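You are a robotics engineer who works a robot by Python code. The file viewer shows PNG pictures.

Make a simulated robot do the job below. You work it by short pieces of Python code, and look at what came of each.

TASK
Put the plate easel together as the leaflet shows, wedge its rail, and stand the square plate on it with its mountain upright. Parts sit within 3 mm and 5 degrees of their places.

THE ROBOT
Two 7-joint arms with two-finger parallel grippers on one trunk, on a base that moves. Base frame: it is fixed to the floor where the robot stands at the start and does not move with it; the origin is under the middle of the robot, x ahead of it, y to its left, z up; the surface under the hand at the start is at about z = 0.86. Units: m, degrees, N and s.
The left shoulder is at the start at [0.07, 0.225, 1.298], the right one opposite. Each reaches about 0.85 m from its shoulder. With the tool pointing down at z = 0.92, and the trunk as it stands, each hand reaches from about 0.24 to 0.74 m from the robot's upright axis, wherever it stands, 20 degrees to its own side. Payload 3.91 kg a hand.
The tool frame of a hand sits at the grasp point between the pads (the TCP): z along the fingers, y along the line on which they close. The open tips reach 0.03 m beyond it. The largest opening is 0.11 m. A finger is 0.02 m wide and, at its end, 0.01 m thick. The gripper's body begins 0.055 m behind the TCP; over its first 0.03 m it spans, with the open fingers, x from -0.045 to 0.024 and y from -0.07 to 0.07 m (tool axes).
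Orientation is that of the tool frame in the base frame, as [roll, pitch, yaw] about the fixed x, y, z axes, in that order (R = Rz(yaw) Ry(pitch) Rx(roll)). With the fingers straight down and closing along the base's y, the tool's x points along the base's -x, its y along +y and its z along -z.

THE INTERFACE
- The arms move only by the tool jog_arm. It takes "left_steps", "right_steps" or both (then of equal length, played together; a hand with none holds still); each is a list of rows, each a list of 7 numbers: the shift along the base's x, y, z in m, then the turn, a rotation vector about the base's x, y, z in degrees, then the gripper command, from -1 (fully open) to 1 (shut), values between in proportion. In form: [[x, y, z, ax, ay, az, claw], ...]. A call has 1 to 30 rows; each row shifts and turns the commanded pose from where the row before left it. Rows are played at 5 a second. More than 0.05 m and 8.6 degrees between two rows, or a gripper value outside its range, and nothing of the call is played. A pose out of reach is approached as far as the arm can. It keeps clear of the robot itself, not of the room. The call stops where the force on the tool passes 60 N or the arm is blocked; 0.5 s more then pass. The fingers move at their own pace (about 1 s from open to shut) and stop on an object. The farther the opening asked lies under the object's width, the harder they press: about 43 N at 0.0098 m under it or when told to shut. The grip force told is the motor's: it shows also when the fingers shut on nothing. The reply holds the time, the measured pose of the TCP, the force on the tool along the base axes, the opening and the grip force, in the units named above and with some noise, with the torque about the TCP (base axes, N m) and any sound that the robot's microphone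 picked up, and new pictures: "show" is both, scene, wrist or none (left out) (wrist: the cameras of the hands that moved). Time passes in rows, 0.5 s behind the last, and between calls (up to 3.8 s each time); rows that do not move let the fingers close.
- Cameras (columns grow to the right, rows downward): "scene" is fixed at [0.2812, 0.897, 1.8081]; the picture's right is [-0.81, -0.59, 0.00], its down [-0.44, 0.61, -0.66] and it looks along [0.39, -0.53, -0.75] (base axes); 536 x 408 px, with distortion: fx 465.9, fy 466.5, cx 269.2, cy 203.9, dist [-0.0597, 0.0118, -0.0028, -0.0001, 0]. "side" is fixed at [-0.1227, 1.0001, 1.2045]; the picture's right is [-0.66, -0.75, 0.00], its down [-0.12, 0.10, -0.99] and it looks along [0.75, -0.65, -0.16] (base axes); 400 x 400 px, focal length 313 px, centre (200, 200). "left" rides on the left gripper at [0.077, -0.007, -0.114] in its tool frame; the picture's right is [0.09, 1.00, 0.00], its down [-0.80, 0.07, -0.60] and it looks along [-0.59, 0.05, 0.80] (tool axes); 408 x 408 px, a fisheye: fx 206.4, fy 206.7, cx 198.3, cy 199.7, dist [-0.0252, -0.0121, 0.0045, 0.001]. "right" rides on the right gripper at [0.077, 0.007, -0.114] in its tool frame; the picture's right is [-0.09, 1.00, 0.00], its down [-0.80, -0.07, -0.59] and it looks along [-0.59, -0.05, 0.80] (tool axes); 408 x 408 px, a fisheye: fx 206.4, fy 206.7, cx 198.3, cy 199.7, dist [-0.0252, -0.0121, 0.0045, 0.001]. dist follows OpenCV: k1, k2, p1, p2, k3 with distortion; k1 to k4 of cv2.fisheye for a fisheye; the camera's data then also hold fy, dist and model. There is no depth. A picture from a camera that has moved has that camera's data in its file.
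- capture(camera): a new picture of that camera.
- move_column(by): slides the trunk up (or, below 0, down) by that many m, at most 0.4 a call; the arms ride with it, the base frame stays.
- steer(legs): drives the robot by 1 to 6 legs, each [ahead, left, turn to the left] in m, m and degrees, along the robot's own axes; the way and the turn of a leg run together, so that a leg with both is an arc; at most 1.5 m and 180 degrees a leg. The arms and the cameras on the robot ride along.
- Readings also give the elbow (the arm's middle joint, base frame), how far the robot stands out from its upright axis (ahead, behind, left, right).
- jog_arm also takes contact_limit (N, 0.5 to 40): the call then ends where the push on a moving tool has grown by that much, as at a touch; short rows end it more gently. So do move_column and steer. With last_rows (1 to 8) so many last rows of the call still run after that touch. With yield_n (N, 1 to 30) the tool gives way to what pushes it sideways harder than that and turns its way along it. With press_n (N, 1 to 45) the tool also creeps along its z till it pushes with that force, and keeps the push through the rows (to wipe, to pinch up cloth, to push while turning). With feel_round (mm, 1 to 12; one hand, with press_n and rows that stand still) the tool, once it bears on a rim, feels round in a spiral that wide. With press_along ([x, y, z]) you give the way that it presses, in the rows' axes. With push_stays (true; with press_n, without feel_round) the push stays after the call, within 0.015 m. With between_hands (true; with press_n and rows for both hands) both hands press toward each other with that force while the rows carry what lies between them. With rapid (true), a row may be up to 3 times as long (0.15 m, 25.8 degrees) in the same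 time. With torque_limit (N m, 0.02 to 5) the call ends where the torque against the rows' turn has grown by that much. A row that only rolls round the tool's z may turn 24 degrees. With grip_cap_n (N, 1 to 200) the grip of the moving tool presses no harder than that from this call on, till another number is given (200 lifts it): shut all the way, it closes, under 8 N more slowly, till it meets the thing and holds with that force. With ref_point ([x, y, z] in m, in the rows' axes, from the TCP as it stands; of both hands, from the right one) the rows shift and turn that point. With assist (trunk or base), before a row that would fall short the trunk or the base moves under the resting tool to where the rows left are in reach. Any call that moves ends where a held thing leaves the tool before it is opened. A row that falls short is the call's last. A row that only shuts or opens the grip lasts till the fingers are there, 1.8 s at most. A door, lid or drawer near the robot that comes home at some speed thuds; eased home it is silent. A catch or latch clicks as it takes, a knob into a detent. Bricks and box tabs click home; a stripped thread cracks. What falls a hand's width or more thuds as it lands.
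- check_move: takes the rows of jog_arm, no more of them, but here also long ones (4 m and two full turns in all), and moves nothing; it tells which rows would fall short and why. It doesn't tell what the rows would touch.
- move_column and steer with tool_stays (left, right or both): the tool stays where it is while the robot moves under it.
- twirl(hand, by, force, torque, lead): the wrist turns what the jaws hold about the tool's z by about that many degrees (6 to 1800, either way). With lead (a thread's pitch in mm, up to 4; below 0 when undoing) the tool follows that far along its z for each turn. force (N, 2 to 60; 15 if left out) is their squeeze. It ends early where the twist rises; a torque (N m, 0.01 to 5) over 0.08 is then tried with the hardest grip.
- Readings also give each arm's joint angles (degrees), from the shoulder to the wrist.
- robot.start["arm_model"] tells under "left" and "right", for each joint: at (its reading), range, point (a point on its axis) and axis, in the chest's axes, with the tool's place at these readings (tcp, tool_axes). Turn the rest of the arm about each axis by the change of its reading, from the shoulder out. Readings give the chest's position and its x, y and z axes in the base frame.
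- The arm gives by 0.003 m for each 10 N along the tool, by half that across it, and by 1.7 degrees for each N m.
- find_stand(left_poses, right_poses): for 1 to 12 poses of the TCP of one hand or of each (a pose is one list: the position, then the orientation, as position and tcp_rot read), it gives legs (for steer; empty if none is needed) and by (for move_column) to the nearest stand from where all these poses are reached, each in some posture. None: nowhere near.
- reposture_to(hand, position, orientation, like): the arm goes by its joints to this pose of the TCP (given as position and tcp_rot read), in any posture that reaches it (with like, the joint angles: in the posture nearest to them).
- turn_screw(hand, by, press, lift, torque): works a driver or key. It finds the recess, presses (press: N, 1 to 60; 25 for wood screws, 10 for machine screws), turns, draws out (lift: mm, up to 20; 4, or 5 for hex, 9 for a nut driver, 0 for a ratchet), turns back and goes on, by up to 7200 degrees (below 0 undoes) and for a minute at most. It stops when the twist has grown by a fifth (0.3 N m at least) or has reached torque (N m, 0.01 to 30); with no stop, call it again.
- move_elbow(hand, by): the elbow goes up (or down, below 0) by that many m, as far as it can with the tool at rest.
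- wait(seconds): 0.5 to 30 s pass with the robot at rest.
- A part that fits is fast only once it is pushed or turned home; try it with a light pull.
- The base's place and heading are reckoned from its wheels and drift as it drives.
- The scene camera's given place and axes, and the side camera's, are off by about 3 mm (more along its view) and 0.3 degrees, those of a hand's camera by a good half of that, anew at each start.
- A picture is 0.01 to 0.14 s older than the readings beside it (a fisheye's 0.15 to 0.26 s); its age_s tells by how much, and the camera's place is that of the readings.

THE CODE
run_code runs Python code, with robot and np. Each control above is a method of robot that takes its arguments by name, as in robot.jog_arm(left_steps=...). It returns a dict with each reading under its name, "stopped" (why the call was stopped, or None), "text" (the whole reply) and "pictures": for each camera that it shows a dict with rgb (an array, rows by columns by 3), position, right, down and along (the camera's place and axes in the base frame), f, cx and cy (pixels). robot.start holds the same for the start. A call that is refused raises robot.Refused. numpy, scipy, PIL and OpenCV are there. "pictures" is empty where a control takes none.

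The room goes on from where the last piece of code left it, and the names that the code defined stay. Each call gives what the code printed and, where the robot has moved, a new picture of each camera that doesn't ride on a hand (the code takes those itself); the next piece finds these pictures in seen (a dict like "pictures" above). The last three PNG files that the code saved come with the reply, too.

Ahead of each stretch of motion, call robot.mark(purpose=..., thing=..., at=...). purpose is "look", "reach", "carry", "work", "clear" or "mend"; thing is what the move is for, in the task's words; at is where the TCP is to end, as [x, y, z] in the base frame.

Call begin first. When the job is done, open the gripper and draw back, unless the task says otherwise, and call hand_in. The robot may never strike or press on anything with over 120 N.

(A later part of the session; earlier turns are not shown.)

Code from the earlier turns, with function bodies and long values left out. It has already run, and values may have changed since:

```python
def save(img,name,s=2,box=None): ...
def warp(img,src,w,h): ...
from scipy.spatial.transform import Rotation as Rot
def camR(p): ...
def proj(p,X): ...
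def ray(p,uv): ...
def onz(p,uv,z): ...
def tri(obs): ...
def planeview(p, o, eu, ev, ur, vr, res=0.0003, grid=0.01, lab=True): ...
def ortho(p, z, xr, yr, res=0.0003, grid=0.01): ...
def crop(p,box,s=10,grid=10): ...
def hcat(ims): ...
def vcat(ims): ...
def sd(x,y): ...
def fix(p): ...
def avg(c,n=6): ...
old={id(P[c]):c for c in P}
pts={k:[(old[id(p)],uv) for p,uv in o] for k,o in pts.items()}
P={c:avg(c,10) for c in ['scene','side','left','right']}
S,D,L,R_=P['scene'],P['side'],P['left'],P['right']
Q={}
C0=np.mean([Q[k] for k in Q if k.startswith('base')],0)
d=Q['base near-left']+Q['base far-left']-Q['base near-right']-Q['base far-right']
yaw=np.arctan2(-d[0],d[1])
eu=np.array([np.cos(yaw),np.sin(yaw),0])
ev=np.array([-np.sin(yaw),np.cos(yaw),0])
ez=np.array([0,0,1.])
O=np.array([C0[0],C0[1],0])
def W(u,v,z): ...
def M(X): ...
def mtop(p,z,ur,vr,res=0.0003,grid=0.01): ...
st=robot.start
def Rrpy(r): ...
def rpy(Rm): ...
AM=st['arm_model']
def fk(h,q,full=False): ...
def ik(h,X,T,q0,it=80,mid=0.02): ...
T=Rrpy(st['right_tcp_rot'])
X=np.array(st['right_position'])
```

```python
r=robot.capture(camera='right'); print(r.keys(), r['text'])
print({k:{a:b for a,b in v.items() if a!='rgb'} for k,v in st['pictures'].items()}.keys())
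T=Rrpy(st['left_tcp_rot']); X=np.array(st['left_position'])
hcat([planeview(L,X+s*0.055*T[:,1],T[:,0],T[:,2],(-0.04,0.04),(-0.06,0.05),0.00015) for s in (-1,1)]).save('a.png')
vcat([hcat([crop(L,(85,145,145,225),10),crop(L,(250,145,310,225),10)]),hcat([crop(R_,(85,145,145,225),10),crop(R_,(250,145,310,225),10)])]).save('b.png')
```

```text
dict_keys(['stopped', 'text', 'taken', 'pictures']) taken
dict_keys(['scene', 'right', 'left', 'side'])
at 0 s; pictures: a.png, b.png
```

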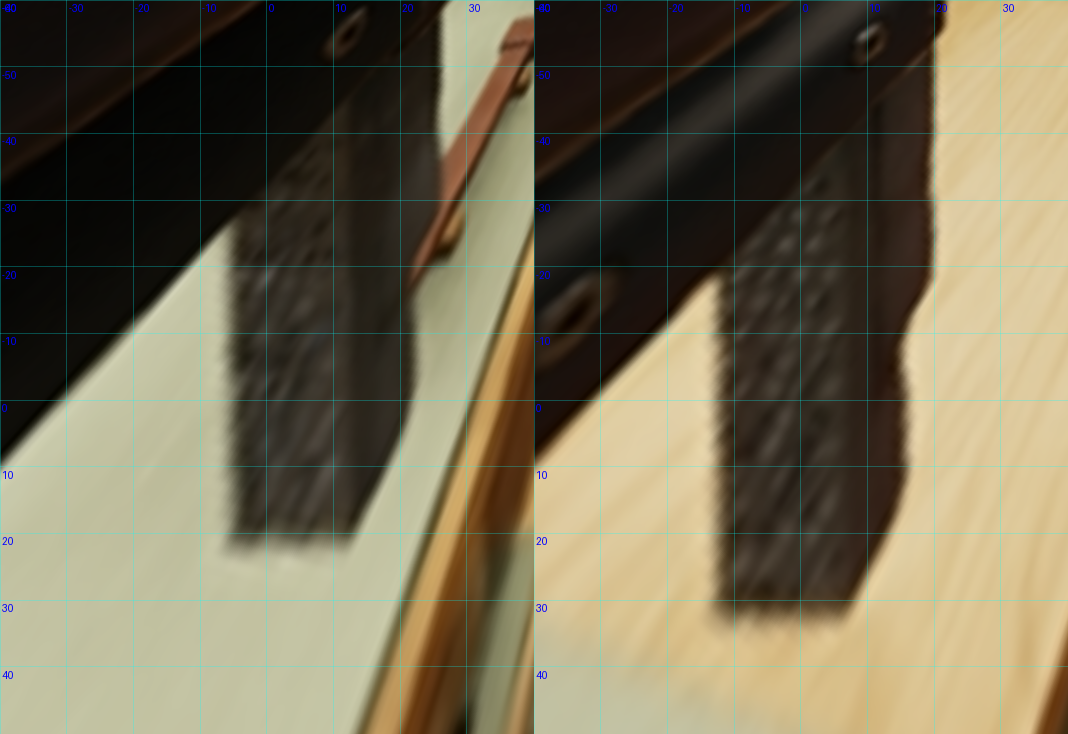

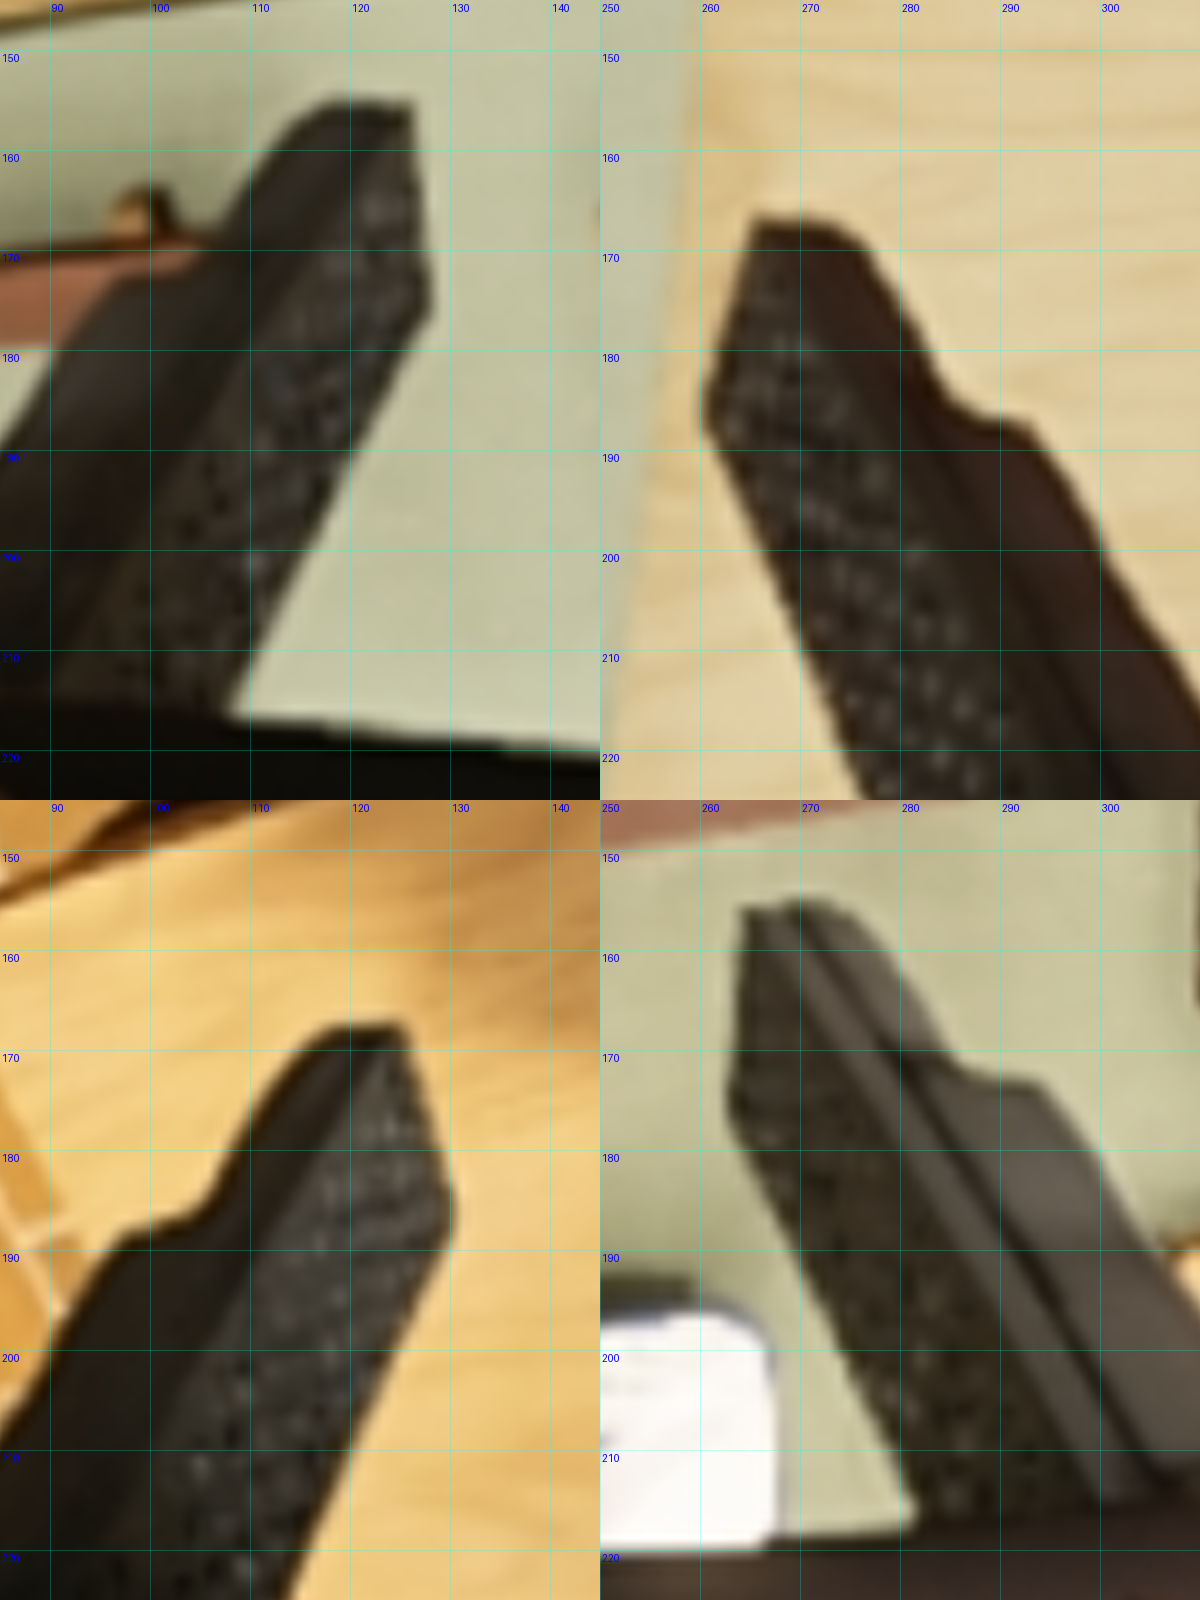

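```python
import time
def Rx(a): return Rot.from_euler('x',a,degrees=True).as_matrix()
def Ry(a): return Rot.from_euler('y',a,degrees=True).as_matrix()
def Rz(a): return Rot.from_euler('z',a,degrees=True).as_matrix()
def frame(x,z):
    z=np.array(z,float); z/=np.linalg.norm(z); x=np.array(x,float); x-=z*(x@z); x/=np.linalg.norm(x); return np.column_stack([x,np.cross(z,x),z])
c=lambda a:np.cos(np.radians(a)); s=lambda a:np.sin(np.radians(a))
cosd,sind=c,s
poses={'right':[
('pickL',[0.212,0.035,0.9025],frame([c(5),-s(5),0],[0,0,-1])),
('insL',[0.027,0.0235,0.976],frame([s(5),0,c(5)],[0,1,0])),
('pickR',[0.212,-0.104,0.9025],frame([c(5),-s(5),0],[0,0,-1])),
('insR',[0.027,-0.0565,0.976],frame([s(5),0,c(5)],[0,1,0])),
('railp',[-0.045,-0.305,0.905],frame([0,1,1],[0,1,-1])),
('raili',[0.026,-0.065,0.951],frame([0,1,1],[0,1,-1])),
('platep',[0.168,-0.39,0.91],frame([1,0,0],[0,c(25),-s(25)])),
('platei',[0.0,-0.08,1.0],Ry(-72)@frame([1,0,0],[0,c(25),-s(25)]))],
'left':[
('wp',[-0.044,-0.36,0.92],frame([0,-1,1],[0,-s(40),-c(40)])),
('wi',[0.026,0.06,0.975],frame([0,-1,1],[0,-s(40),-c(40)]))]}
def tochest(stand,X,T):
    u,v,hd,dz=stand; Rc=Rz(hd); pc=np.array([u,v,1.2978+dz])+Rc@[0.0056,0,0]
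    return Rc.T@(np.array(X)-pc),Rc.T@T
def evalstand(stand,pr=False):
    worst=99
    for h in poses:
        q=np.array([90,30,-80,80,-40,30,0.])
        for n,X,T in poses[h]:
            q,e,m=ik(h,*tochest(stand,X,T),q,it=50,mid=0.05)
            if e>2e-3: m=-e*1000
            if pr: print(n,q.round(0),round(e,4),round(m),'elbow z',(fk(h,q,True)[2][3][2]+1.2978+stand[3]).round(3))
            worst=min(worst,m,(q[3]-20))
    return worst
t0=time.time(); res=[]
for v in (-0.14,-0.08,-0.02,0.04):
  for hd in (-8,0,12,24):
    for dz in (0,-0.1):
        res.append((round(evalstand((-0.43,v,hd,dz)),1),v,hd,dz))
print(time.time()-t0); 
for r in sorted(res)[::-1]: print(r)
b=sorted(res)[-1]; evalstand((-0.43,)+b[1:],True)
print(M([0.001,0.0005,0]))
```

```text
4.040418863296509
(np.float64(-15.3), -0.14, 24, -0.1)
(np.float64(-42.4), -0.14, 24, 0)
(np.float64(-44.2), -0.08, 12, -0.1)
(np.float64(-110.5), 0.04, 0, -0.1)
(np.float64(-123.2), -0.02, 0, -0.1)
(np.float64(-139.6), -0.08, 12, 0)
(np.float64(-141.4), -0.08, 24, -0.1)
(np.float64(-150.7), 0.04, -8, -0.1)
(np.float64(-151.3), 0.04, 0, 0)
(np.float64(-155.8), -0.02, 12, 0)
(np.float64(-162.6), -0.08, 24, 0)
(np.float64(-180.9), -0.14, 12, -0.1)
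(np.float64(-224.0), -0.02, 12, -0.1)
(np.float64(-231.3), -0.02, 0, 0)
(np.float64(-250.3), 0.04, 12, -0.1)
(np.float64(-252.3), -0.02, 24, -0.1)
(np.float64(-277.1), -0.02, 24, 0)
(np.float64(-353.7), 0.04, 24, -0.1)
(np.float64(-358.5), 0.04, -8, 0)
(np.float64(-379.3), 0.04, 24, 0)
(np.float64(-396.6), 0.04, 12, 0)
(np.float64(-987.3), -0.08, 0, -0.1)
(np.float64(-1188.4), -0.02, -8, -0.1)
(np.float64(-1207.7), -0.08, -8, -0.1)
(np.float64(-1209.4), -0.14, 0, -0.1)
(np.float64(-1228.5), -0.14, -8, -0.1)
(np.float64(-1235.3), -0.02, -8, 0)
(np.float64(-1278.3), -0.08, -8, 0)
(np.float64(-1289.3), -0.14, 12, 0)
(np.float64(-1290.6), -0.08, 0, 0)
(np.float64(-1309.3), -0.14, 0, 0)
(np.float64(-1414.4), -0.14, -8, 0)
pickL [  95.   -7. -139.   29.  -66.   45.  -17.] 0.0 8 elbow z 1.212
insL [  48.   61.  -83.  112.   11.   19. -116.] 0.0 32 elbow z 1.09
pickR [  99.   26. -117.   64.  -74.   17.  -23.] 0.0 10 elbow z 1.235
insR [  40.   74.  -78.  117.   13.   28. -116.] 0.0 27 elbow z 1.124
railp [  12.  123.  -66.  133.    0.   29. -131.] 0.0 11 elbow z 1.344
raili [  53.   69.  -61.  123.  -49.    0. -109.] 0.0 21 elbow z 1.131
platep [ 40.  86. -64.  71. -43.  68. -64.] 0.0 41 elbow z 1.173
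platei [  18.   84.  -64.  139.   24.   -6. -111.] 0.0 5 elbow z 1.153
wp [  80.  -23.  -96.   70.  -48.    6. -110.] 0.0153 -15 elbow z 1.15
wi [ 102.   28. -110.   86.  -47.   43. -133.] 0.0 37 elbow z 1.248
[-0.62000943 -0.13698345  0.        ]
at 0 s; pictures: none, as the robot has not moved
```

```python
from scipy.optimize import least_squares
def ik(h,X,T,q0,w=0.004):
    rg=np.array(AM[h]['range']); mid=rg.mean(1); hw=np.diff(rg).ravel()/2
    def f(q):
        x,t=fk(h,q); return np.r_[x-X,0.3*Rot.from_matrix(t@T.T).as_rotvec(),w*((q-mid)/hw)**3]
    def jac(q):
        x,t,p,a=fk(h,q,True)
        return np.vstack([np.radians(np.cross(a,x-p).T),np.radians(0.3*a.T),np.diag(3*w*((q-mid)/hw)**2/hw)])
    r=least_squares(f,np.clip(q0,rg[:,0]+.5,rg[:,1]-.5),jac,bounds=(rg[:,0],rg[:,1]),max_nfev=60)
    q=r.x; return q,np.linalg.norm(r.fun[:6]),np.min(np.minimum(q-rg[:,0],rg[:,1]-q))
Tw=frame([0,-1,0],[0,-s(10),-c(10)])
Tr=frame([0,1,0],[0,s(25),-c(25)])
pr=poses['right']
poses={'right':pr[:4]+[('railp',[-0.045,-0.305,0.91],Tr),('raili',[0.026,-0.065,0.956],Tr),('wp',[-0.044,-0.36,0.93],Tw),('wi',[0.026,0.06,0.985],Tw)]+pr[6:]}
t0=time.time(); res=[]
for v in (-0.14,-0.10,-0.05,0.0,0.05):
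  for hd in (-8,0,10,20):
    for dz in (0,-0.08):
        res.append((round(float(evalstand((-0.44,v,hd,dz))),1),v,hd,dz))
print(time.time()-t0); 
for r in sorted(res)[::-1]: print(r)
b=sorted(res)[-1]; evalstand((-0.44,)+b[1:],True)
RM=np.column_stack([eu,ev,ez])
print(robot.find_stand(right_poses=[list(W(*X))+list(rpy(RM@T)) for n,X,T in poses['right']])['text'])
```

```text
Traceback (most recent call last):
  File "code10", line 20, in <module>
    res.append((round(float(evalstand((-0.44,v,hd,dz))),1),v,hd,dz))
                            ~~~~~~~~~^^^^^^^^^^^^^^^^^
  File "code9", line 30, in evalstand
    q,e,m=ik(h,*tochest(stand,X,T),q,it=50,mid=0.05)
          ~~^^^^^^^^^^^^^^^^^^^^^^^^^^^^^^^^^^^^^^^^
TypeError: ik() got an unexpected keyword argument 'it'
at 0 s; pictures: none, as the robot has not moved
```

```python
def evalstand(stand,pr=False):
    worst=99
    for h in poses:
        q=np.array([90,30,-80,80,-40,30,0.])
        for n,X,T in poses[h]:
            q,e,m=ik(h,*tochest(stand,X,T),q)
            if e>2e-3: m=-e*1000
            if pr: print(n,q.round(0),round(e,4),round(m),'elbow z',(fk(h,q,True)[2][3][2]+1.2978+stand[3]).round(3))
            worst=min(worst,m,(q[3]-20))
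    return worst
t0=time.time(); res=[]
for v in (-0.14,-0.10,-0.05,0.0,0.05):
  for hd in (-8,0,10,20):
    for dz in (0,-0.08):
        res.append((round(float(evalstand((-0.44,v,hd,dz))),1),v,hd,dz))
print(time.time()-t0); 
for r in sorted(res)[::-1]: print(r)
b=sorted(res)[-1]; evalstand((-0.44,)+b[1:],True)
RM=np.column_stack([eu,ev,ez])
print(robot.find_stand(right_poses=[list(W(*X))+list(rpy(RM@T)) for n,X,T in poses['right']])['text'])
```

```text
4.837328910827637
(-6.0, -0.1, 20, 0)
(-12.5, -0.14, 20, -0.08)
(-18.3, -0.05, 10, 0)
(-21.5, 0.0, 0, -0.08)
(-22.8, -0.14, 20, 0)
(-26.3, -0.1, 10, -0.08)
(-33.6, 0.05, 0, -0.08)
(-37.4, 0.0, 0, 0)
(-37.5, -0.1, 10, 0)
(-39.7, 0.05, 20, 0)
(-40.5, -0.05, 0, -0.08)
(-43.0, -0.14, 10, -0.08)
(-51.4, 0.05, -8, -0.08)
(-51.8, -0.05, 0, 0)
(-54.2, 0.0, 20, -0.08)
(-54.4, 0.05, 20, -0.08)
(-54.6, -0.14, 10, 0)
(-55.5, 0.0, -8, -0.08)
(-58.9, 0.05, 0, 0)
(-66.0, 0.0, -8, 0)
(-66.4, -0.1, 0, -0.08)
(-74.2, 0.0, 20, 0)
(-75.9, 0.05, -8, 0)
(-77.0, -0.1, 0, 0)
(-80.6, -0.05, -8, -0.08)
(-83.0, 0.05, 10, -0.08)
(-89.4, -0.14, 0, -0.08)
(-90.6, -0.05, -8, 0)
(-90.8, -0.05, 20, -0.08)
(-94.7, 0.05, 10, 0)
(-99.8, -0.14, 0, 0)
(-106.3, -0.1, -8, -0.08)
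(-109.6, -0.05, 20, 0)
(-111.4, 0.0, 10, -0.08)
(-115.7, -0.1, -8, 0)
(-125.9, -0.14, -8, 0)
(-127.7, -0.14, -8, -0.08)
(-127.9, -0.1, 20, -0.08)
(-129.8, 0.0, 10, 0)
(-148.0, -0.05, 10, -0.08)
pickL [  82.  -11. -147.   19.  -54.   46.  -15.] 0.006 -6 elbow z 1.242
insL [  41.   53.  -85.   96.   13.   32. -122.] 0.0 48 elbow z 1.15
pickR [  86.   21. -115.   50.  -67.   14.  -32.] 0.0001 17 elbow z 1.27
insR [  35.   64.  -82.   99.   14.   40. -122.] 0.0 45 elbow z 1.177
railp [  -3.  105.  -43.  124.  -26.    8. -136.] 0.0 20 elbow z 1.361
raili [  76.   55.  -94.  112.  -55.   -5. -109.] 0.0 29 elbow z 1.253
wp [ 62.  87. -86. 127. -80. -20.  60.] 0.0002 4 elbow z 1.282
wi [ 106.   -5. -126.   75.  -68.   26.   97.] 0.0001 16 elbow z 1.37
platep [ 56.  66. -98.  44. -24.  80. -60.] 0.0 35 elbow z 1.218
platei [  13.   74.  -69.  123.   25.    9. -116.] 0.0 21 elbow z 1.203
legs: [[0.225, 0.0, 0.0], [0.0, 0.0, 60.0]]
by: 0.0
at 0 s; pictures: scene, side
```

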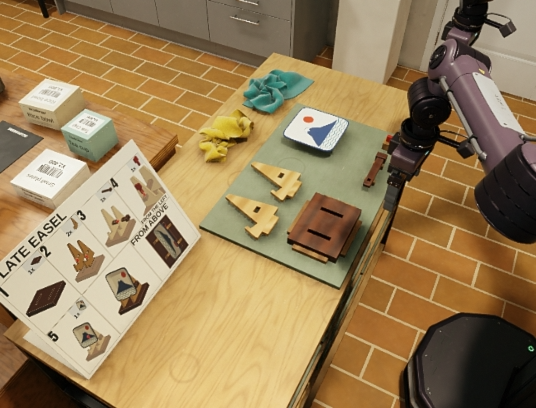

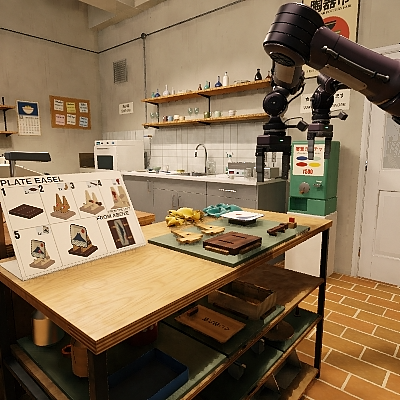

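```python
res=[]
for u in (-0.44,-0.42):
 for v in (-0.20,-0.16,-0.12):
  for hd in (20,30,40,50):
    for dz in (0,-0.08):
        res.append((round(float(evalstand((u,v,hd,dz))),1),u,v,hd,dz))
for r in sorted(res)[::-1][:20]: print(r)
b=sorted(res)[-1]; evalstand(b[1:],True)
print(); evalstand((-0.42,-0.14,30,0),True)
crop(S,(340,180,536,408),5,20).save('a.png')
```

```text
(10.2, -0.44, -0.12, 30, 0)
(7.0, -0.42, -0.12, 30, 0)
(5.5, -0.44, -0.2, 40, 0)
(2.5, -0.42, -0.2, 40, 0)
(-2.3, -0.42, -0.12, 20, 0)
(-7.7, -0.42, -0.2, 30, 0)
(-9.5, -0.42, -0.16, 20, -0.08)
(-14.2, -0.44, -0.12, 20, 0)
(-18.9, -0.44, -0.2, 30, 0)
(-20.1, -0.42, -0.16, 20, 0)
(-21.2, -0.44, -0.16, 20, -0.08)
(-28.2, -0.42, -0.2, 20, -0.08)
(-31.8, -0.44, -0.16, 20, 0)
(-39.3, -0.42, -0.2, 20, 0)
(-39.6, -0.44, -0.2, 20, -0.08)
(-50.7, -0.44, -0.2, 20, 0)
(-131.4, -0.44, -0.16, 30, 0)
(-131.5, -0.42, -0.16, 30, 0)
(-141.7, -0.42, -0.12, 20, -0.08)
(-142.8, -0.44, -0.12, 20, -0.08)
pickL [  84.    6. -125.   31.  -65.   26.  -23.] 0.0002 19 elbow z 1.259
insL [  32.   62.  -80.  101.   20.   29. -121.] 0.0 43 elbow z 1.164
pickR [  87.   37. -113.   63.  -66.    9.  -27.] 0.0 18 elbow z 1.277
insR [  22.   72.  -74.  104.   24.   38. -120.] 0.0 40 elbow z 1.198
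railp [   1.  115.  -63.  129.   -8.    7. -133.] 0.0001 15 elbow z 1.408
raili [  68.   68.  -86.  118.  -55.   -9. -107.] 0.0 26 elbow z 1.25
wp [ -7. 110. -34. 134. -55. -15.  66.] 0.0001 10 elbow z 1.388
wi [ 107.    7. -127.   83.  -68.   24.  103.] 0.0001 16 elbow z 1.378
platep [ 19.  79. -62.  55. -16.  77. -56.] 0.0 38 elbow z 1.232
platei [   3.   81.  -67.  126.   39.    7. -116.] 0.0 18 elbow z 1.232

pickL [  84.    6. -121.   34.  -66.   23.  -20.] 0.0001 18 elbow z 1.26
insL [  32.   59.  -81.  103.   20.   25. -123.] 0.0 41 elbow z 1.156
pickR [  87.   36. -113.   67.  -66.    7.  -22.] 0.0 18 elbow z 1.279
insR [  22.   71.  -76.  107.   23.   34. -123.] 0.0 37 elbow z 1.191
railp [   2.  114.  -63.  132.   -9.    3. -133.] 0.0001 12 elbow z 1.402
raili [  69.   64.  -87.  120.  -55.  -12. -102.] 0.0 24 elbow z 1.246
wp [-14. 109. -26. 137. -58. -18.  72.] 0.0001 7 elbow z 1.379
wi [ 107.    3. -126.   82.  -67.   25.  106.] 0.0001 17 elbow z 1.377
platep [  6.  83. -57.  65.   5.  71. -40.] 0.0 44 elbow z 1.248
platei [   4.   77.  -70.  128.   39.    4. -121.] 0.0 16 elbow z 1.213
at 0 s; pictures: a.png
```

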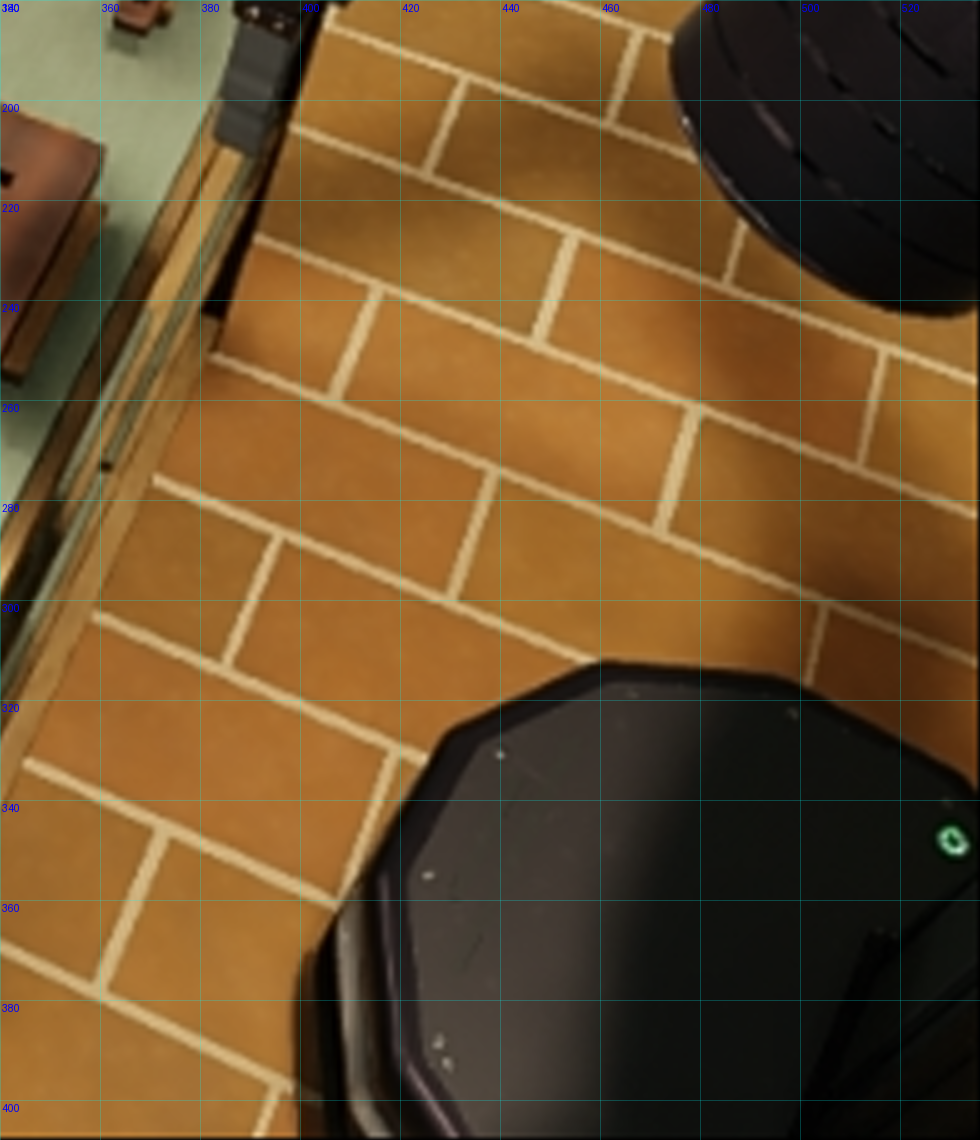

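```python
robot.mark(purpose='reach',thing='first upright of the easel',at=[float(x) for x in W(0.062,0.003,1.196)])
r=robot.steer(legs=[[0.186,-0.018,38.0]]); print(r['text']); last=r
P1={c_:avg(c_,8) for c_ in ['scene','side','left','right']}; r1=r
save(P1['right']['rgb'],'r.png',3); save(P1['left']['rgb'],'l.png',3)
```

```text
t: 2.8
left_position: [0.3949, 0.4878, 1.1412]
left_tcp_rot: [-179.9, -0.1, -142.2]
left_contact_force: [0.2, -0.3, 0.0]
left_torque: [-0.02, 0.02, 0.01]
left_finger_gap: 0.1099
left_finger_force: 0.1
left_joint angles: [128.1, 48.4, -115.9, 113.5, -83.9, 23.8, 150.7]
left_elbow: [0.1062, 0.5369, 1.42]
right_position: [0.6645, 0.2314, 1.1954]
right_tcp_rot: [-180.0, 0.0, -142.3]
right_contact_force: [-0.4, -0.5, -0.3]
right_torque: [0.01, -0.03, 0.0]
right_finger_gap: 0.11
right_finger_force: 0.0
right_joint angles: [129.6, 28.8, -114.6, 94.9, -83.8, 33.4, 150.4]
right_elbow: [0.6246, -0.0631, 1.4599]
trunk travel left (down, up): [-0.793, 0.147]
robot x, y, heading: [0.1836, 0.0412, 37.8]
stands out: [0.547, 0.265, 0.513, 0.429]
chest position: [0.1865, 0.0475, 1.2974]
chest axes: [[0.7902, 0.6128, -0.0046], [-0.6128, 0.7903, -0.0006], [0.0033, 0.0033, 1.0]]
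at 3 s; pictures: scene, side, r.png, l.png
```

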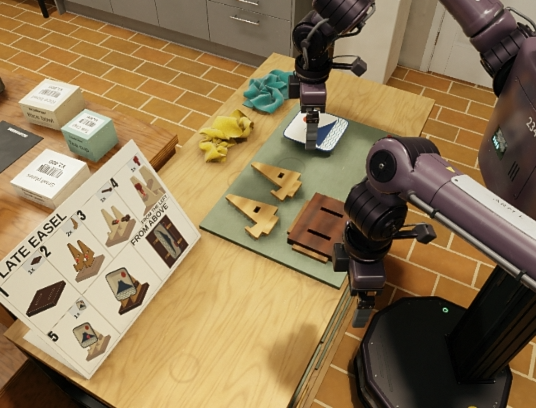

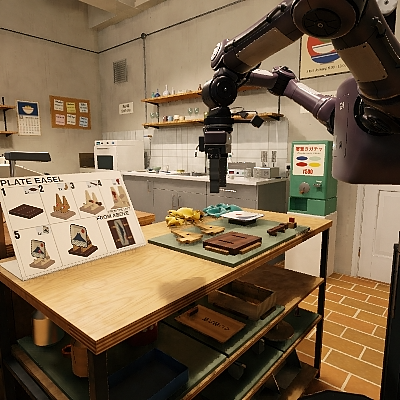

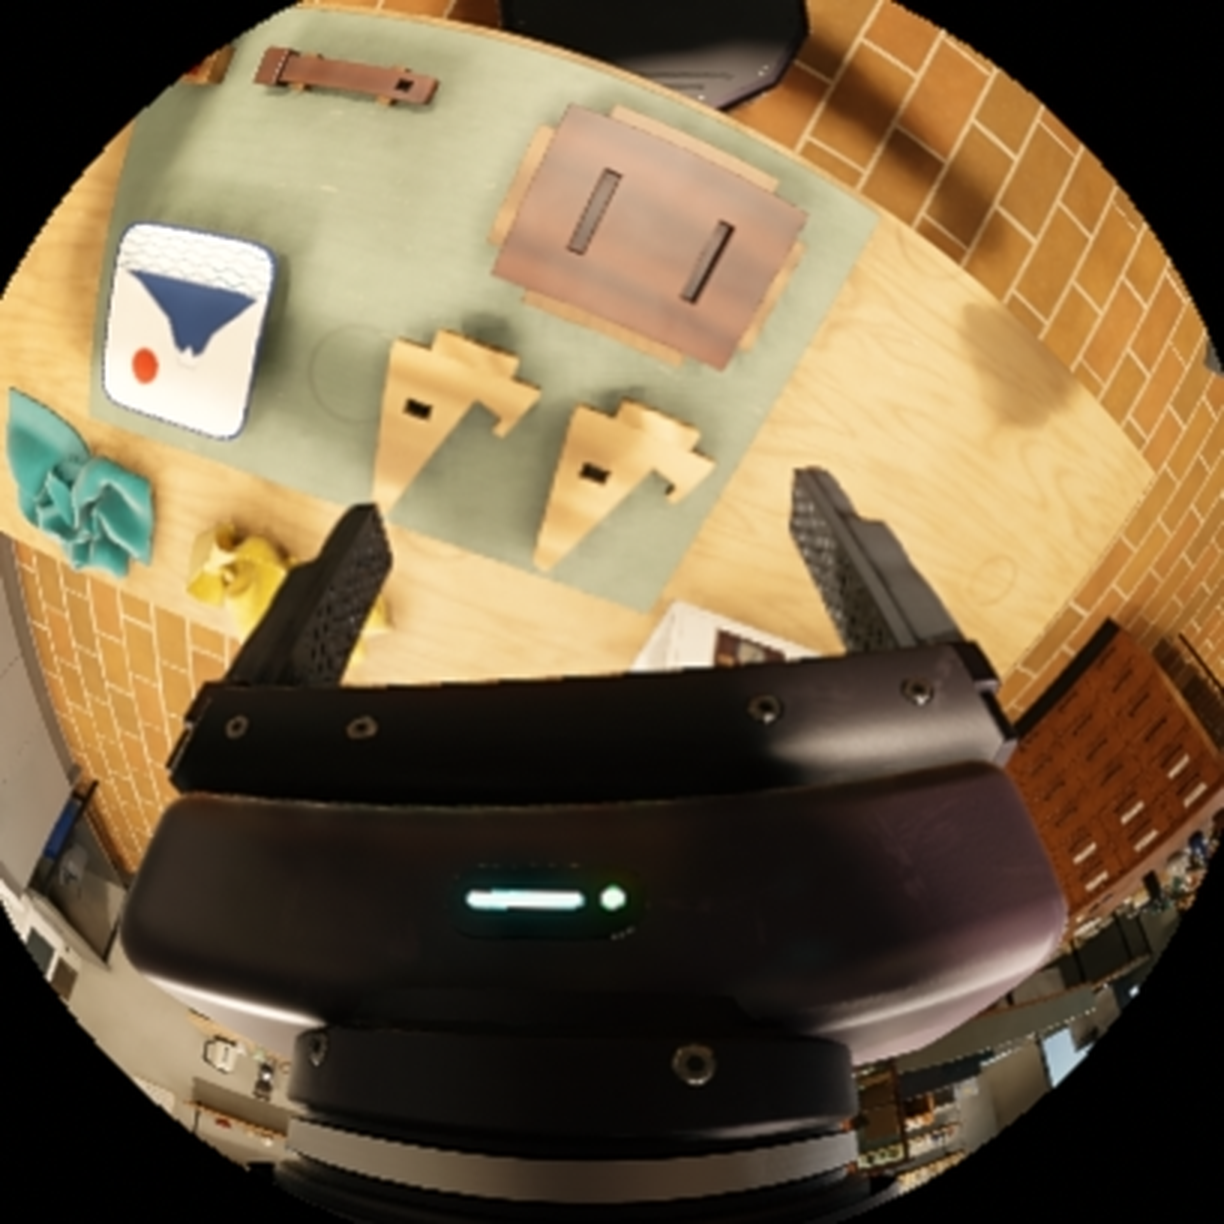

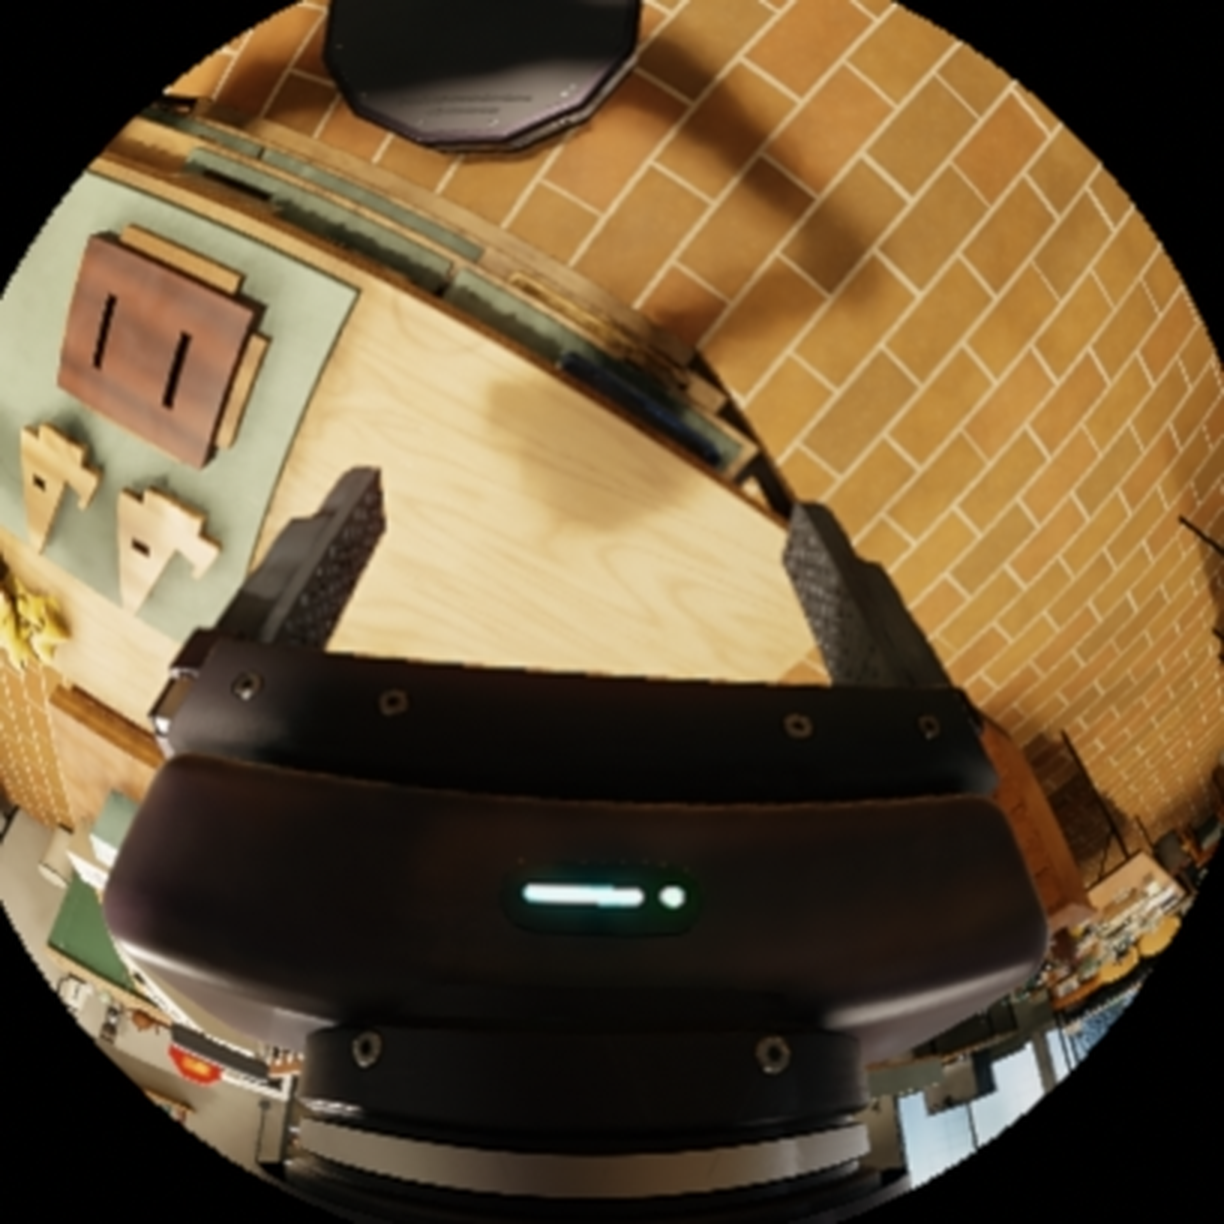

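```python
R1=P1['right']; L1=P1['left']
for h,p in (('left',L1),('right',R1)):
    T=Rrpy(r1[h+'_tcp_rot']); X=np.array(r1[h+'_position'])
    print(h,T.T@(p['position']-X),(camR(p)@T).round(4))
mtop(R1,0.891,(0.09,0.29),(-0.16,0.14),0.0002).save('a.png')
hcat([mtop(R1,0.896,(-0.09,0.09),(-0.11,0.11),0.0003),mtop(L1,0.896,(-0.09,0.09),(-0.11,0.11),0.0003)]).save('b.png')
mtop(R1,0.905,(-0.08,0.27),(-0.42,-0.14),0.0003).save('c.png')
```

```text
left [ 0.07769617 -0.00792352 -0.11485092] [[ 0.0887  0.9961 -0.0024]
 [-0.8022  0.07   -0.5929]
 [-0.5904  0.0545  0.8053]]
right [ 0.0770273   0.00695666 -0.1144    ] [[-0.0863  0.9963  0.001 ]
 [-0.8022 -0.0689 -0.593 ]
 [-0.5908 -0.052   0.8052]]
at 3 s; pictures: a.png, b.png, c.png
```

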